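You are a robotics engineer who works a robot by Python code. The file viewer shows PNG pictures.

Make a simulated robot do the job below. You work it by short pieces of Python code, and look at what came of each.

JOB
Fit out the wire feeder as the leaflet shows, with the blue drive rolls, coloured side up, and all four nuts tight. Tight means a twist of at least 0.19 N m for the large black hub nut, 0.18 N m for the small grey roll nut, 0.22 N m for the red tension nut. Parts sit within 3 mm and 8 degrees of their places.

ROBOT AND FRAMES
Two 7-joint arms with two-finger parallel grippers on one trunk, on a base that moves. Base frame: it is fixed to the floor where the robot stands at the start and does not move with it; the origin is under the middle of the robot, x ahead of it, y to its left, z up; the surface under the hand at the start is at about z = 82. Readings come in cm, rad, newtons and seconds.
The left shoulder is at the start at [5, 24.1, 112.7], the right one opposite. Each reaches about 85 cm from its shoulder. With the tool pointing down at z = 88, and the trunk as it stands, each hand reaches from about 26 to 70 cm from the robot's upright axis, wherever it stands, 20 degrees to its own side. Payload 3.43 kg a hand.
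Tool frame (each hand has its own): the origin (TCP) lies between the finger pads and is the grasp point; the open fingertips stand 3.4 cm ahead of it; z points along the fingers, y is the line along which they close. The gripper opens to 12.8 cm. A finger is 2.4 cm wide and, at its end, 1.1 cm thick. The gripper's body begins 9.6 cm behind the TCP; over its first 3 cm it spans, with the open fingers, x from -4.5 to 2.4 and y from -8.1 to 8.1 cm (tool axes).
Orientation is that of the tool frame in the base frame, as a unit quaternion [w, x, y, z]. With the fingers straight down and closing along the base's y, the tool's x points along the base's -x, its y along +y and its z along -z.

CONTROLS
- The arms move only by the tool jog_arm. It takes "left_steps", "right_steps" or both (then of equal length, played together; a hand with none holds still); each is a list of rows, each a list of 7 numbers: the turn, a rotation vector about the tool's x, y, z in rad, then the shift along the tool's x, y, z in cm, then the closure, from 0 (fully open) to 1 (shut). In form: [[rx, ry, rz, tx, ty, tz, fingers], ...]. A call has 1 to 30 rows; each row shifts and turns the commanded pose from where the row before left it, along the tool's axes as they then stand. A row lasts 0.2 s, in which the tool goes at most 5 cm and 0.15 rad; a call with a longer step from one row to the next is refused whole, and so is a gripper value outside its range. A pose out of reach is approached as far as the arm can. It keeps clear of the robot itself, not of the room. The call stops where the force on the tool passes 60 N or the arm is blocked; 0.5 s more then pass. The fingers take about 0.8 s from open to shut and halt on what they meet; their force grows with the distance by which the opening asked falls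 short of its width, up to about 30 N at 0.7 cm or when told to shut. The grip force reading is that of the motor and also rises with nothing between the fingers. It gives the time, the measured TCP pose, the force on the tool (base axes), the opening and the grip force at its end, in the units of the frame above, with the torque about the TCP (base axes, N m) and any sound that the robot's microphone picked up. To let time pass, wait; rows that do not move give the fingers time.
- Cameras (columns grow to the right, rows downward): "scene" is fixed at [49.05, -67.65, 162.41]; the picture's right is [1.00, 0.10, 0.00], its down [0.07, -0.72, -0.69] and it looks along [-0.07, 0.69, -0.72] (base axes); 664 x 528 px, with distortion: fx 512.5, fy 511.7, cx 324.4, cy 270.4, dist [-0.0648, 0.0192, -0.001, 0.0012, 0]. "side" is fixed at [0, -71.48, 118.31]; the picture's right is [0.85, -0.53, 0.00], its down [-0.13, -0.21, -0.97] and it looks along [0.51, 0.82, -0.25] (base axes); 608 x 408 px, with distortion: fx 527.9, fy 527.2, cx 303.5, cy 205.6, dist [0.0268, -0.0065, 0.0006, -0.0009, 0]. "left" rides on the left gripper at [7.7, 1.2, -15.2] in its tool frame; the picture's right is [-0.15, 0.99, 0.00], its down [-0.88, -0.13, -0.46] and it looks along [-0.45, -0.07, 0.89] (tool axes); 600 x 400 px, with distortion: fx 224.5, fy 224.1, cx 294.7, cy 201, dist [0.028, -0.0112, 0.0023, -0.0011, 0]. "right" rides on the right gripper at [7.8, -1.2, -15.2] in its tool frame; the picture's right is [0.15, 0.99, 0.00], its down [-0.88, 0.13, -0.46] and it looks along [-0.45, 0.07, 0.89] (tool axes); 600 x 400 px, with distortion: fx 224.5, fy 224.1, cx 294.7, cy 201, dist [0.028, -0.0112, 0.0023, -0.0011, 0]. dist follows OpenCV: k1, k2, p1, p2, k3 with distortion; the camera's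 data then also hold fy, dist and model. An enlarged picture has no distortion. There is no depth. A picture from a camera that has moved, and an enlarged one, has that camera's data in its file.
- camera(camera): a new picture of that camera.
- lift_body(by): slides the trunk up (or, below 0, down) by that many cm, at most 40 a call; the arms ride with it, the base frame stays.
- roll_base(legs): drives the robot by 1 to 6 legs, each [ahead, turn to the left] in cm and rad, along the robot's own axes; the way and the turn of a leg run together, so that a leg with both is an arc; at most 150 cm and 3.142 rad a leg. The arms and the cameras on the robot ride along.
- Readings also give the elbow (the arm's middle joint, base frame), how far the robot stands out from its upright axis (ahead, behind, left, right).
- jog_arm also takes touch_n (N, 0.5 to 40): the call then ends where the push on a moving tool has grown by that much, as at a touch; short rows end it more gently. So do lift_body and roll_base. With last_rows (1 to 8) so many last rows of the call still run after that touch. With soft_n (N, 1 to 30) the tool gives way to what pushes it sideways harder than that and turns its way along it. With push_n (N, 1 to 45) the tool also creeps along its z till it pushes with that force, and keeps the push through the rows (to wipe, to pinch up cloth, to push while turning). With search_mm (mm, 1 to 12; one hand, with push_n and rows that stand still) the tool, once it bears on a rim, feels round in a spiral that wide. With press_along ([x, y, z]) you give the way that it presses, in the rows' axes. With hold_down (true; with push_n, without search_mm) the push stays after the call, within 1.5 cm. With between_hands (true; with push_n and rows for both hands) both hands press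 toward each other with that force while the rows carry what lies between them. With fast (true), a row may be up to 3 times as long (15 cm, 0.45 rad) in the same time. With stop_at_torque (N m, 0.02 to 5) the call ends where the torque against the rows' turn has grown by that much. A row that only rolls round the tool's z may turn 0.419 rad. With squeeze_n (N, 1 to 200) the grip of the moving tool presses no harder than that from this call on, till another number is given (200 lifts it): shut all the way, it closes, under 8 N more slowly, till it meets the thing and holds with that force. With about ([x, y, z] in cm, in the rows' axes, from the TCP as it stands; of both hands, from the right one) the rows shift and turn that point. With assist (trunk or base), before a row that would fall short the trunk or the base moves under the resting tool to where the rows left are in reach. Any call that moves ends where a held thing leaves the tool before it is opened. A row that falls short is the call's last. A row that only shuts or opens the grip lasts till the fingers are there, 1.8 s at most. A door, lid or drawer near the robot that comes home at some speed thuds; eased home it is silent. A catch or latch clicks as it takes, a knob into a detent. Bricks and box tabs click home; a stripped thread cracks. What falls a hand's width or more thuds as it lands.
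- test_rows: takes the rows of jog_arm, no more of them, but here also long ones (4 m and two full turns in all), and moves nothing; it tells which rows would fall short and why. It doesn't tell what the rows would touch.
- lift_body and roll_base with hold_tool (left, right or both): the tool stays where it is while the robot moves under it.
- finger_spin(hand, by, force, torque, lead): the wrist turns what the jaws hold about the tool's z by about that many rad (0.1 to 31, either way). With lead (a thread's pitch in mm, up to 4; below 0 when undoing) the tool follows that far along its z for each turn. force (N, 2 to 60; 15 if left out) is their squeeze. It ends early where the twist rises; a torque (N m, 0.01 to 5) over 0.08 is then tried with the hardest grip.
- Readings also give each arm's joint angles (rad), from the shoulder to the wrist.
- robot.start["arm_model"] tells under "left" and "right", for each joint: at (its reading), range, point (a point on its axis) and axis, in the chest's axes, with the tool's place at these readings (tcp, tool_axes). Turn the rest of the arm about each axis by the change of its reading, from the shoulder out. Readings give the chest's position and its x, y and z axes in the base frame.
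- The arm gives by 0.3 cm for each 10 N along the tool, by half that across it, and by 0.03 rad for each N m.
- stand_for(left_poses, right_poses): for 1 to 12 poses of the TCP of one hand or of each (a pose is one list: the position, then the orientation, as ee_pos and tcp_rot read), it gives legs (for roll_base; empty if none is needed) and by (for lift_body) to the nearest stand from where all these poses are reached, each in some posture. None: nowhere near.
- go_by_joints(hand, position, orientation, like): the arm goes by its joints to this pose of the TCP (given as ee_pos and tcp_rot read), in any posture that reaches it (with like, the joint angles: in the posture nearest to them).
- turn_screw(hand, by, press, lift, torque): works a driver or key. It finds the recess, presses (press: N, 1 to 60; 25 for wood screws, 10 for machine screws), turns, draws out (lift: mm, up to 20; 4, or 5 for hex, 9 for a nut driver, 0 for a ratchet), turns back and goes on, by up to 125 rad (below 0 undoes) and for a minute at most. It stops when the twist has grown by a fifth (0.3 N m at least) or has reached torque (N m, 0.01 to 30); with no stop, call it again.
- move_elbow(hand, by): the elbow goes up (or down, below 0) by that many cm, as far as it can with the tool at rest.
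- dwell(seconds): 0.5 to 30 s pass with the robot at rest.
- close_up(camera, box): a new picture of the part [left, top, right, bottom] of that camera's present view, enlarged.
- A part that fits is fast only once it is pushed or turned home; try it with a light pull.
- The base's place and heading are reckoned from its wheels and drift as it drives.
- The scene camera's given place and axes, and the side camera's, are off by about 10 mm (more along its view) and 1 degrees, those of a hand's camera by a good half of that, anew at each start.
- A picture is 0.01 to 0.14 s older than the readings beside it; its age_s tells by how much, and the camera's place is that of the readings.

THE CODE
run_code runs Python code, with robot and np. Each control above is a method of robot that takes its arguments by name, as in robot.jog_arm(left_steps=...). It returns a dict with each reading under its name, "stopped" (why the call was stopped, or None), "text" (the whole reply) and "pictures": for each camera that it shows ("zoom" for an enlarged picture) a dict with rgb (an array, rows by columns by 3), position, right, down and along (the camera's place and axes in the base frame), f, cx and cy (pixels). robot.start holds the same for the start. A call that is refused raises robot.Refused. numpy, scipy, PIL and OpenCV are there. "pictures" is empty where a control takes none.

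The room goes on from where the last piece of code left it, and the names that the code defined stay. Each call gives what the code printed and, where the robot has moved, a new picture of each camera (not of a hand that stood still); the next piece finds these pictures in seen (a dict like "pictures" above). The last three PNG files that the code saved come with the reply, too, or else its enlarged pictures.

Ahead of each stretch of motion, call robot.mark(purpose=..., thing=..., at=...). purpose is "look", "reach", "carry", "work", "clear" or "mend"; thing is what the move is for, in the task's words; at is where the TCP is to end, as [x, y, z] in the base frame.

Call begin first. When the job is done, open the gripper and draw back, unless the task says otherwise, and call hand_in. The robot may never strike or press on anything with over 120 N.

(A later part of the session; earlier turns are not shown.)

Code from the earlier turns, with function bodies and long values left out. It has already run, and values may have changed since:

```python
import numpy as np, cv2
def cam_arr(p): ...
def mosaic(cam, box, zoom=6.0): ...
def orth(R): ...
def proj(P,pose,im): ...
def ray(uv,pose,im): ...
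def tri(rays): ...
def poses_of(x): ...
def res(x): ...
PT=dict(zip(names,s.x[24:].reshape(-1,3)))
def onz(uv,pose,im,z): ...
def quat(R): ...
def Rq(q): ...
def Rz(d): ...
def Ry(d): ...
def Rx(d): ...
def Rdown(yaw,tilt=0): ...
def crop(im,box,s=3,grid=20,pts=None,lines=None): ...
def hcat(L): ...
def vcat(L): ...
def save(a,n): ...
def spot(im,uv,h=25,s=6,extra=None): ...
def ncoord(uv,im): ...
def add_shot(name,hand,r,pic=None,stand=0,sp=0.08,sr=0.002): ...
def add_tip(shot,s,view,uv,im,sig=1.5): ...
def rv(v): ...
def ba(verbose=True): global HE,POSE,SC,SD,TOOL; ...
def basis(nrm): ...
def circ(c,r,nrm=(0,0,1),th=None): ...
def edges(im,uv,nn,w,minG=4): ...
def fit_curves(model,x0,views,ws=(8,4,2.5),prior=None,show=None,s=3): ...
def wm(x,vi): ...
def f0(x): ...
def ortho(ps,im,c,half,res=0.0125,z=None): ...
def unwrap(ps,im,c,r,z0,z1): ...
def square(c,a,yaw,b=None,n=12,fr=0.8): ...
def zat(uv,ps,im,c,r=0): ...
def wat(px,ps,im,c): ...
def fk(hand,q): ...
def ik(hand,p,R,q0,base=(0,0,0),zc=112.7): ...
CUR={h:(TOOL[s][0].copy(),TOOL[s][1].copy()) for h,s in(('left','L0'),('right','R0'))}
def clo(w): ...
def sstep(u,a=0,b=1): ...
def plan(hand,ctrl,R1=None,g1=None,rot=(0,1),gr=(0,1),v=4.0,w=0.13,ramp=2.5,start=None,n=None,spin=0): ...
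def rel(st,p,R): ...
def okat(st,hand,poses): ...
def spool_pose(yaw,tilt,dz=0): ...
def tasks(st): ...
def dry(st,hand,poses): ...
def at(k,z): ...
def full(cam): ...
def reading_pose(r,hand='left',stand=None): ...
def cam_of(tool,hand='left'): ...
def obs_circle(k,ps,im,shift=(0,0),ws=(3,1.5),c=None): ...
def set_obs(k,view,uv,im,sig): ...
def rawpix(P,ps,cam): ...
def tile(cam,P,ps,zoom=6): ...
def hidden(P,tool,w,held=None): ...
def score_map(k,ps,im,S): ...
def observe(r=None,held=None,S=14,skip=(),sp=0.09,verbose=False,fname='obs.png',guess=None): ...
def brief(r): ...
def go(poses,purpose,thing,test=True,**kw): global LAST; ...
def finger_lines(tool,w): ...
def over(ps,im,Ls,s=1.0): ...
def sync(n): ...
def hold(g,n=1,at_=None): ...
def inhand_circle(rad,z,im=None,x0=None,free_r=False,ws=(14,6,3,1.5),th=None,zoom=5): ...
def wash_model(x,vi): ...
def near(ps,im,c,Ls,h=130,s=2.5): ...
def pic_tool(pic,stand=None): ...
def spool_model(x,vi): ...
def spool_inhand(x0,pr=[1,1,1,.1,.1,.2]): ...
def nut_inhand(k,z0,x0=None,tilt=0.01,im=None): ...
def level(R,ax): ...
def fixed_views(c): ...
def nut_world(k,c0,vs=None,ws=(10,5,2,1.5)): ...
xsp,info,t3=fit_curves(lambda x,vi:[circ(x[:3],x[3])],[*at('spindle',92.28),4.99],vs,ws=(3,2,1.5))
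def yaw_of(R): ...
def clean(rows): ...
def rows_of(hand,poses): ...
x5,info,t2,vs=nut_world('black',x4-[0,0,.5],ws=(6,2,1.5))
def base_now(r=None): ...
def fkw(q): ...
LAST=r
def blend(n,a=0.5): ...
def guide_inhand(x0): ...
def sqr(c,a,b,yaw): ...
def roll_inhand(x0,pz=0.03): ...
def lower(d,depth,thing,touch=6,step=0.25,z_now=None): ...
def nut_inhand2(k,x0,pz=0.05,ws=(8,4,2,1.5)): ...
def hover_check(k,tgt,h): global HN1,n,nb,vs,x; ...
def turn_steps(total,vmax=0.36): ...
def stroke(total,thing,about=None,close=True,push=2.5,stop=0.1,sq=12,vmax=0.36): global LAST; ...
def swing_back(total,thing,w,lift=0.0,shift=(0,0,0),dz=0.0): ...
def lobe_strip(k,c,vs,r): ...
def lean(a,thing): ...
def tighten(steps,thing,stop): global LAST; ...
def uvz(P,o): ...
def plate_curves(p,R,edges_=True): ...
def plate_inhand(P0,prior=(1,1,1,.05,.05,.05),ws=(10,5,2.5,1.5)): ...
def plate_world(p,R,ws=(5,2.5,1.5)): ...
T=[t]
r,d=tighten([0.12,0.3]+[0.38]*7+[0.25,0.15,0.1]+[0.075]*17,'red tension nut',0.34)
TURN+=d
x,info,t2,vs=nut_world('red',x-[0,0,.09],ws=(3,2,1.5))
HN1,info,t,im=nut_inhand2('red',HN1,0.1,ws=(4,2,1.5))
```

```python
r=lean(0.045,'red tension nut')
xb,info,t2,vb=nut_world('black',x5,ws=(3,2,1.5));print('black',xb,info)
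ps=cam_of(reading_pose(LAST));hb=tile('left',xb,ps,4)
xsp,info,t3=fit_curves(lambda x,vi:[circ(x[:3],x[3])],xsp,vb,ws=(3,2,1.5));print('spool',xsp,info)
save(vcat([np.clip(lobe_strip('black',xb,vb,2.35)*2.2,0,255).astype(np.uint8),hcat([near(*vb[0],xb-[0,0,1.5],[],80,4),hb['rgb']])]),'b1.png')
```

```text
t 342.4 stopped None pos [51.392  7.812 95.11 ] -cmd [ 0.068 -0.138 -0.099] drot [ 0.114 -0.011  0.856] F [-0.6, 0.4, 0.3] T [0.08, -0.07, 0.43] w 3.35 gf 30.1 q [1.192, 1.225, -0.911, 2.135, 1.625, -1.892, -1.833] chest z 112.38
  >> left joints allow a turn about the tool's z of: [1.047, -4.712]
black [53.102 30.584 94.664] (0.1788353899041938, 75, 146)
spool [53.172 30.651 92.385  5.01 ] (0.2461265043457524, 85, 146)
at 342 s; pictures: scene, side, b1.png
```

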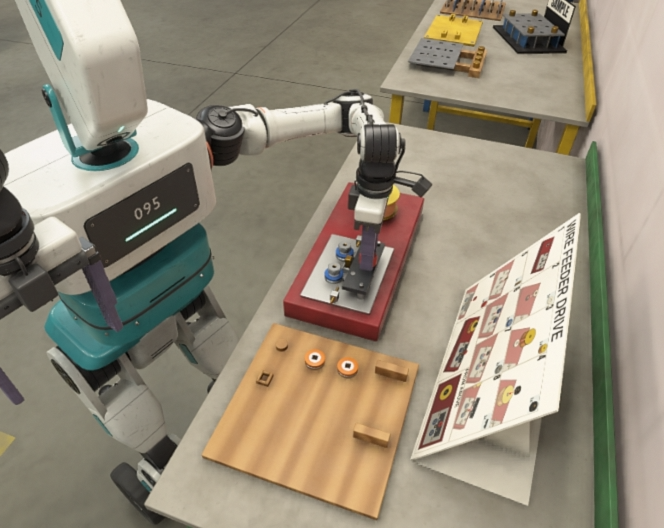

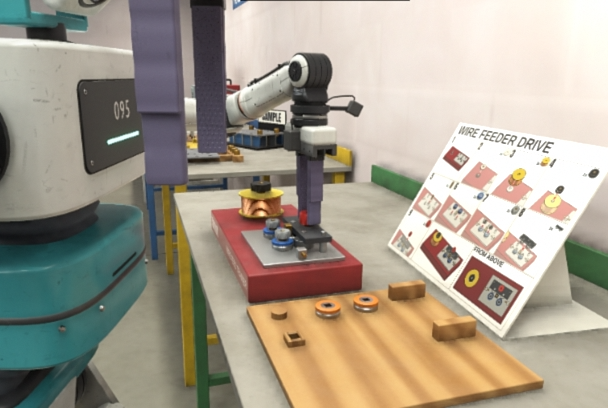

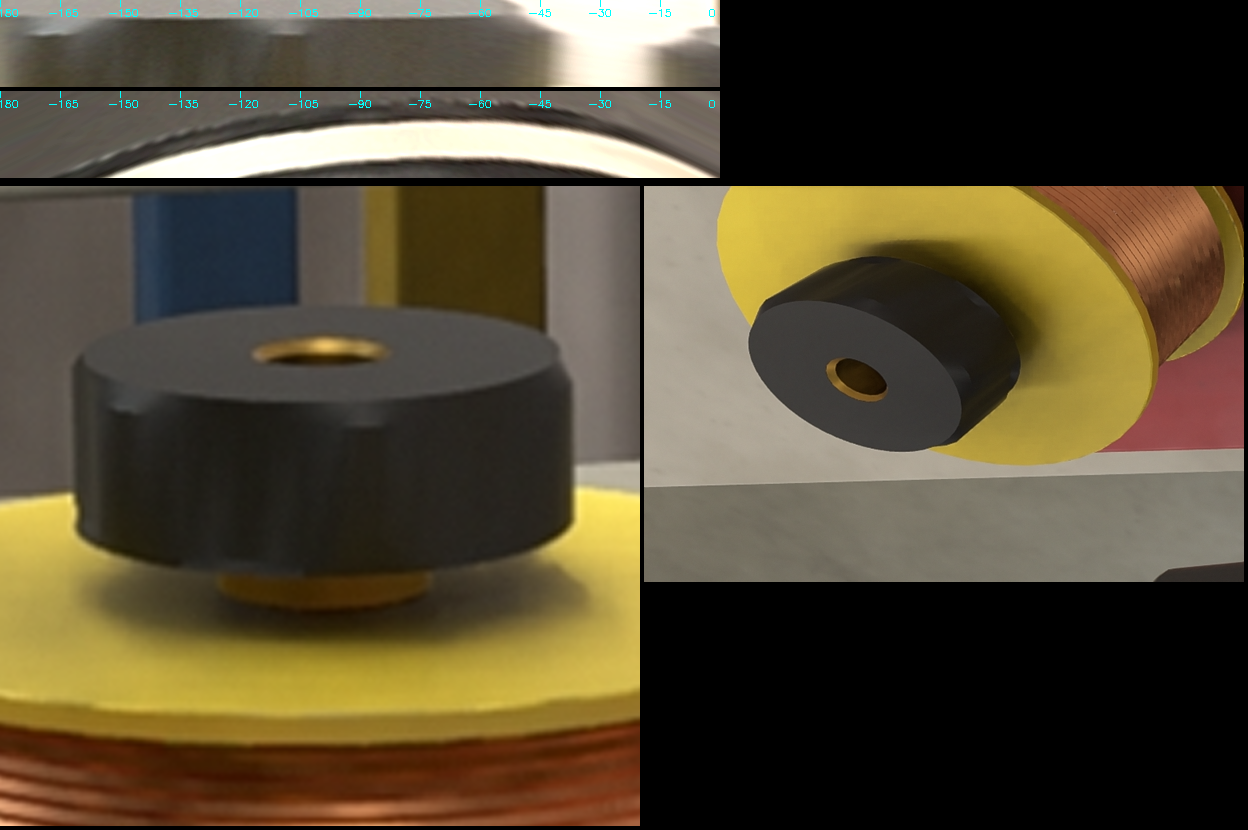

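```python
n=observe(held=(1.8,1.7,4.3));sync(n);p0,R0_=CUR['left']
op=hold(clo(4.6),1)
P1=op+plan('left',[p0+[0,0,2],p0+[0,0.4,3.3]],start=op[-1],ramp=1.5,v=3)
p1=P1[-1][0];RB=Rdown(-108);gB=np.r_[PT['spindle'][:2],94.63+1.85];preB=gB+[0,0,2.4]
PL=plan('left',[p1+[0.3,6,3],preB+[-0.3,-6,3],preB+[0,0,1.5],preB],RB,clo(6.2),rot=(0.02,0.92),gr=(0.1,0.7),ramp=3,w=0.14,start=P1[-1])
t=robot.test_rows(left_steps=rows_of('left',P1+PL+[(gB,RB,0.55),(gB,RB@rv([0,0,.8]),0.55)]))['text'];print(t)
if 'every row' in t:
    r=go(P1,'clear','red tension nut')
    r=go(PL,'reach','black hub nut');print(r['left_elbow'])
    HB,info,t,im=nut_inhand2('black',[0,0,4.25],0.3,ws=(16,8,4,2));print('nut in tool',HB,info);save(hcat([im['rgb'],t]),'b2.png')
```

```text
L33 ['or1', 'or2', 'pinA', 'pinB'] max res 0.12 | tool [51.322  7.908 95.067] minus cmd [-0.003 -0.043 -0.142] rot deg [-0.042  0.04   0.99 ] | vs reading [-0.009  0.028 -0.02 ] [-0.157  0.048  0.13 ]
every row is in reach
t 344.6 stopped None pos [51.416  8.197 98.33 ] -cmd [ 0.094 -0.11  -0.037] drot [ 0.042 -0.039 -0.358] F [0.1, -0.3, -0.3] T [-0.05, 0.0, 0.0] w 4.58 gf 0.2 q [1.321, 1.22, -0.942, 2.107, 1.702, -1.951, -1.831] chest z 112.41
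  >> left joints allow a turn about the tool's z of: [1.047, -4.712]
t 347.8 stopped None pos [53.435 30.769 98.75 ] -cmd [ 0.258  0.078 -0.13 ] drot [-0.253 -0.041 -0.484] F [-0.1, -0.9, 0.1] T [0.0, -0.04, 0.03] w 5.93 gf 0.1 q [1.306, 1.948, -1.051, 2.011, 1.78, -1.77, -1.189] chest z 112.4
  >> left joints allow a turn about the tool's z of: [1.745, -4.189]
[29.97, 48.58, 116.0]
nut in tool [-0.128 -0.183  4.129] (0.115937307883691, 67, 73)
at 348 s; pictures: scene, left, side, obs.png, b2.png
```

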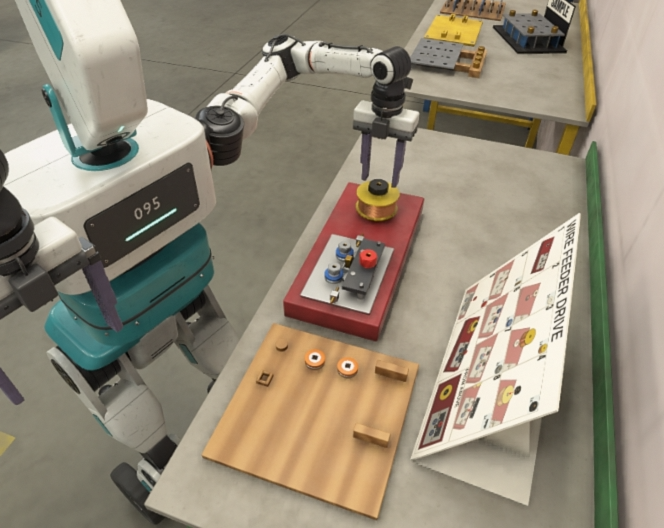

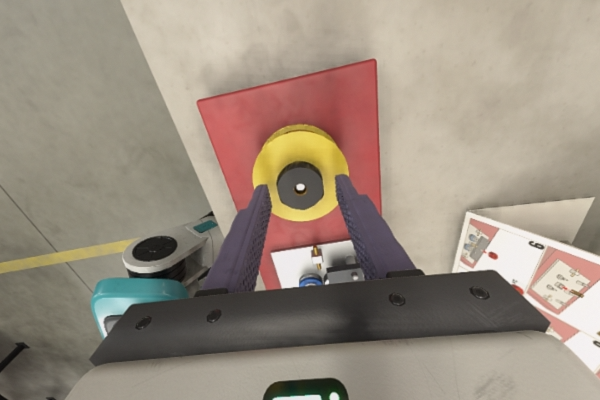

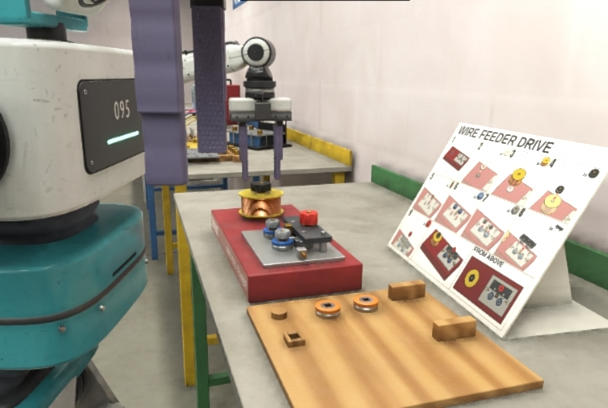

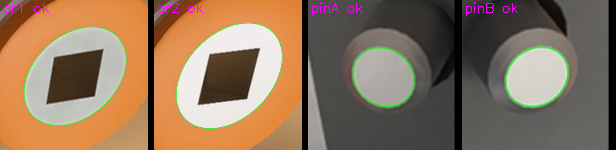

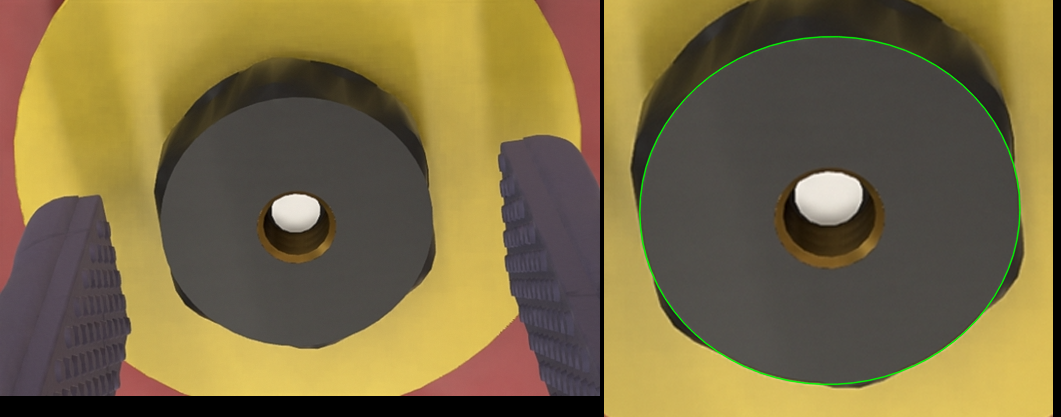

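```python
p0,R0_=CUR['left'];CUR['left']=(np.r_[(p0-0.7*R0_@HB)[:2],94.63+HB[2]],R0_)
PL=plan('left',[gB+[0,0,1.0],gB],RB,clo(5.6),v=1.3,ramp=1.5)
r=go(PL+hold(1.0,1,PL[-1]),'reach','black hub nut',squeeze_n=200)
r=lean(0.035,'black hub nut')
xb,info,t2,vb=nut_world('black',x5,ws=(3,2,1.5));print('black',xb,info)
save(vcat([np.clip(lobe_strip('black',xb,vb,2.35)*2.2,0,255).astype(np.uint8),near(*vb[0],xb-[0,0,1.5],[],110,3)]),'b3.png')
```

```text
t 350.1 stopped None pos [53.275 30.67  96.45 ] -cmd [ 0.098 -0.022 -0.03 ] drot [-0.186 -0.134 -0.484] F [-0.1, -0.3, 0.8] T [-0.02, 0.02, -0.04] w 4.55 gf 30.3 q [1.286, 1.969, -1.117, 2.042, 1.758, -1.688, -1.19] chest z 112.4
  >> left joints allow a turn about the tool's z of: [1.745, -4.189]
t 351.0 stopped None pos [53.275 30.67  96.45 ] -cmd [ 0.098 -0.022 -0.03 ] drot [-0.188 -0.131  0.122] F [0.1, -0.3, -0.4] T [-0.03, -0.04, 0.35] w 4.55 gf 30.0 q [1.286, 1.969, -1.117, 2.042, 1.758, -1.688, -1.213] chest z 112.4
  >> left joints allow a turn about the tool's z of: [1.745, -4.189]
black [53.164 30.689 94.645] (0.14849654448133687, 126, 146)
at 351 s; pictures: scene, left, side, b3.png
```

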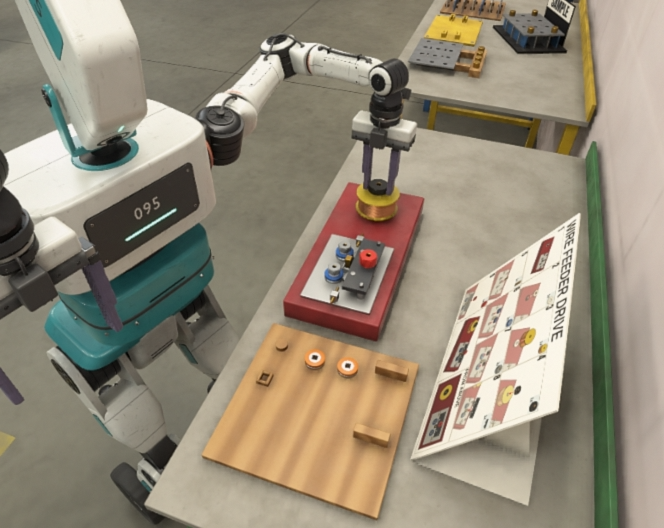

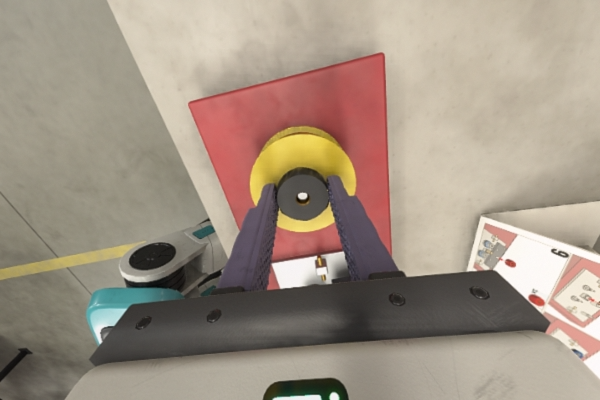

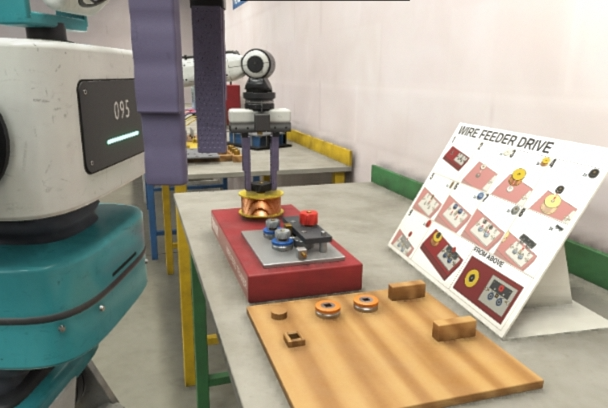

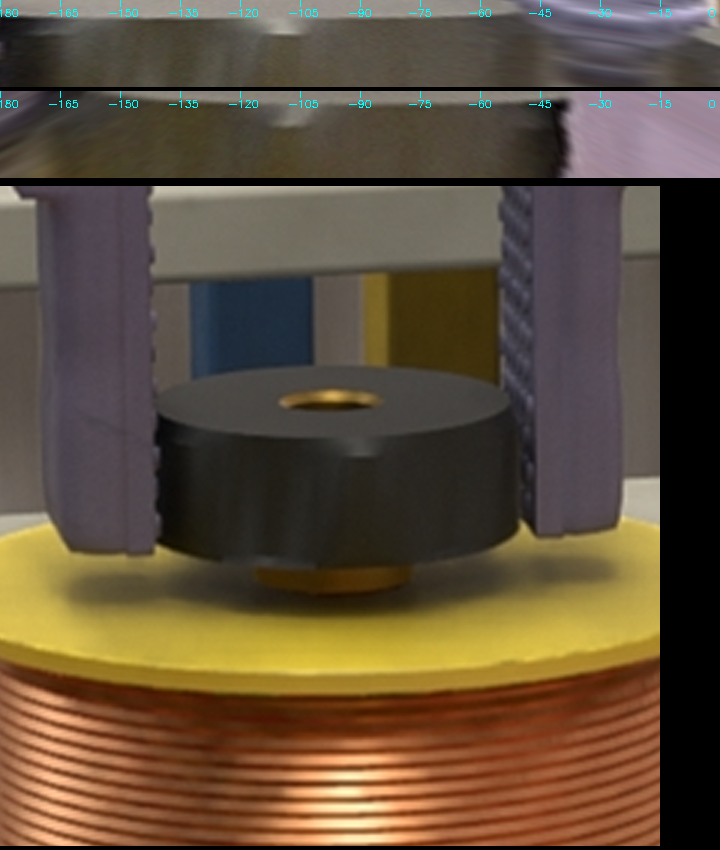

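```python
p0,R0_=CUR['left']; print(p0)
op=hold(clo(6.5),1)
r=go(op+plan('left',[p0+[0,0,6],p0+[-2,0,14]],g1=0.0,gr=(0.2,0.9),start=op[-1]),'clear','black hub nut')
```

```text
[53.177 30.691 96.48 ]
t 353.4 stopped None pos [ 51.155  30.719 110.72 ] -cmd [-0.022  0.028  0.24 ] drot [-0.282 -0.197 -0.611] F [-0.1, 0.7, 0.0] T [0.02, 0.03, 0.01] w 12.81 gf 0.1 q [0.888, 2.044, -0.417, 1.883, 2.044, -1.948, -1.229] chest z 112.25
  >> left joints allow a turn about the tool's z of: [1.745, -4.538]
at 353 s; pictures: scene, left, side
```

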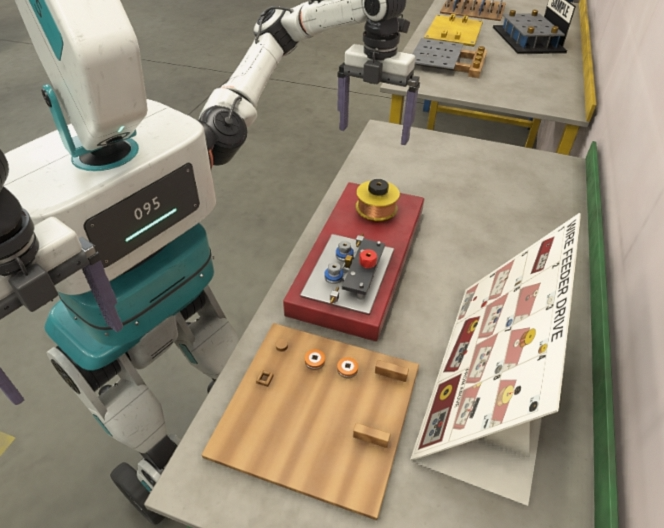

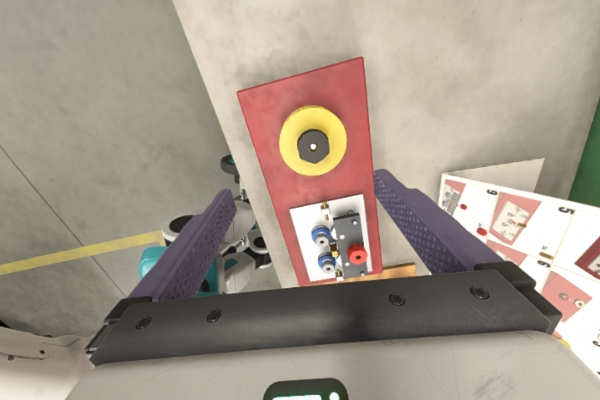

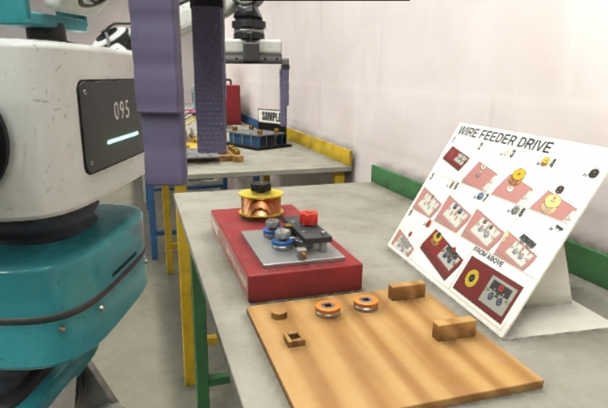

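```python
a=robot.close_up(camera='left',box=[270,180,400,290])['pictures']['zoom']['rgb']
b=robot.close_up(camera='side',box=[220,165,360,275])['pictures']['zoom']['rgb']
c=robot.close_up(camera='side',box=[410,220,540,330])['pictures']['zoom']['rgb']
d=robot.close_up(camera='scene',box=[285,170,435,330])['pictures']['zoom']['rgb']
from PIL import Image
def _h(ims,H=600):
    o=[np.array(Image.fromarray(np.asarray(i).astype('uint8')).resize((int(i.shape[1]*H/i.shape[0]),H))) for i in ims]
    return np.concatenate(o,1)
Image.fromarray(_h([a,d])).save('f1.png')
Image.fromarray(_h([b])).save('f2.png')
Image.fromarray(_h([c])).save('f3.png')
```

```text
at 353 s; pictures: f1.png, f2.png, f3.png
```

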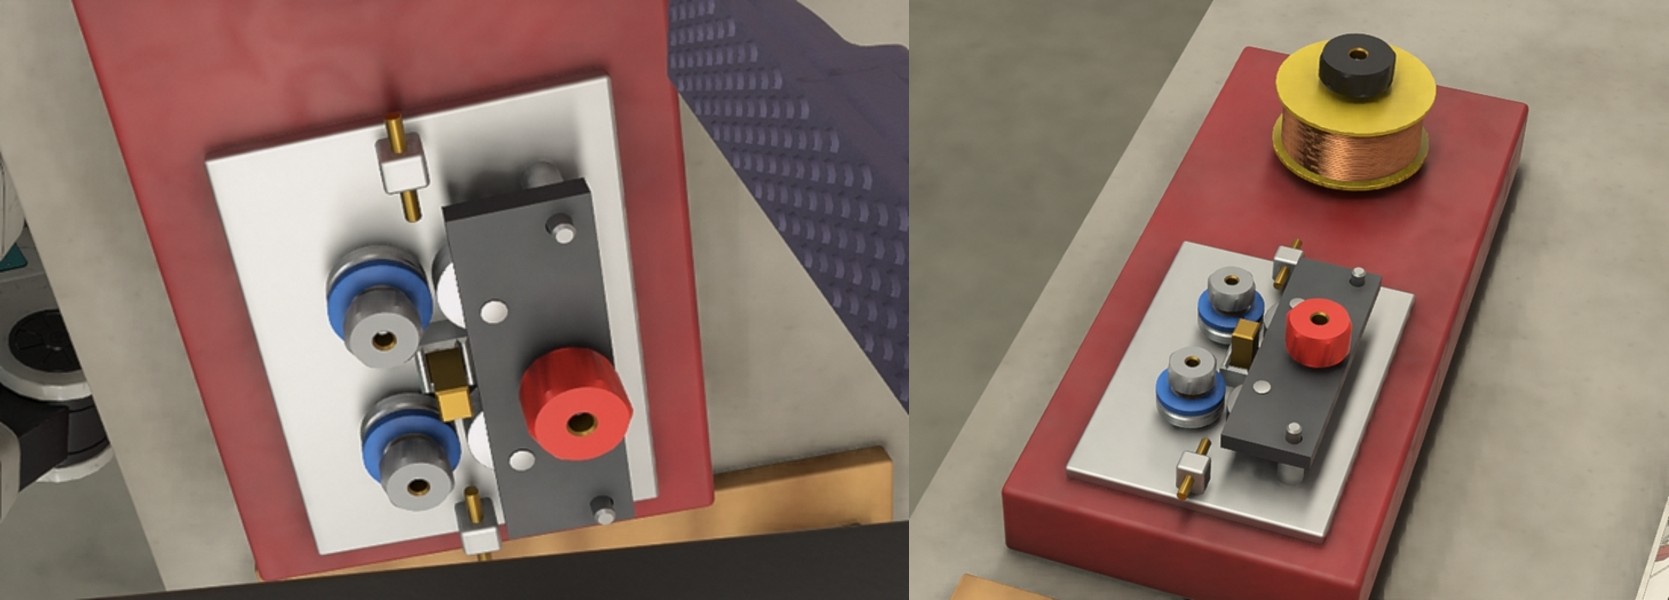

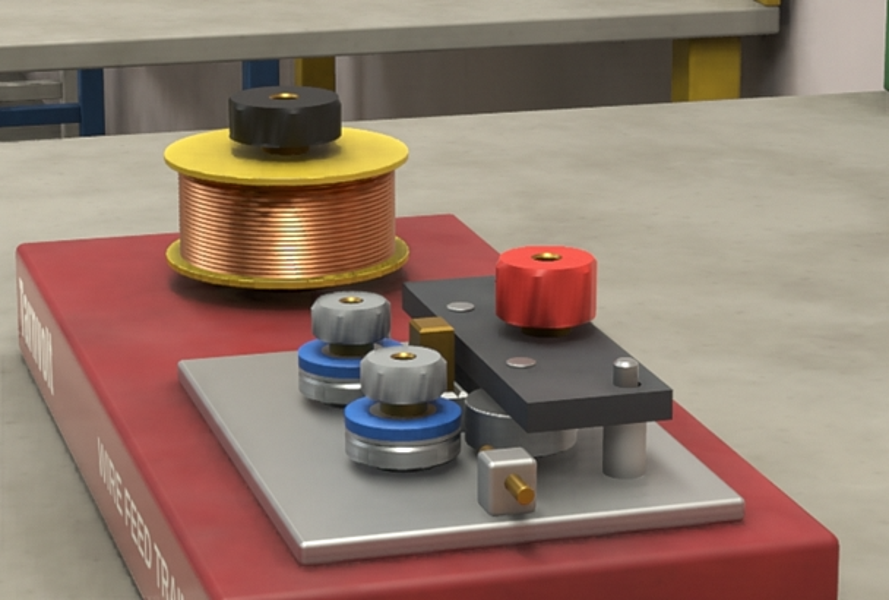

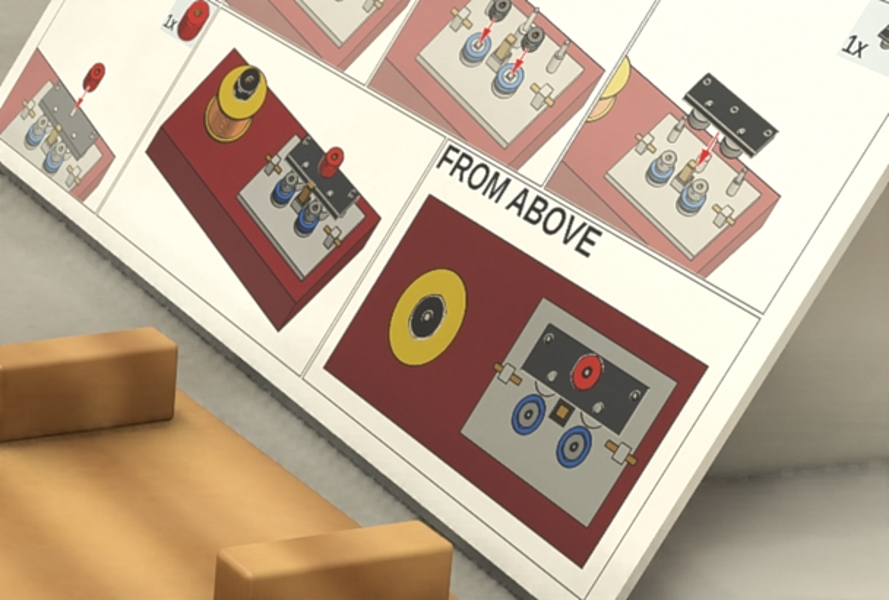

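Request:
hand_in()

```text
Handed in.
```

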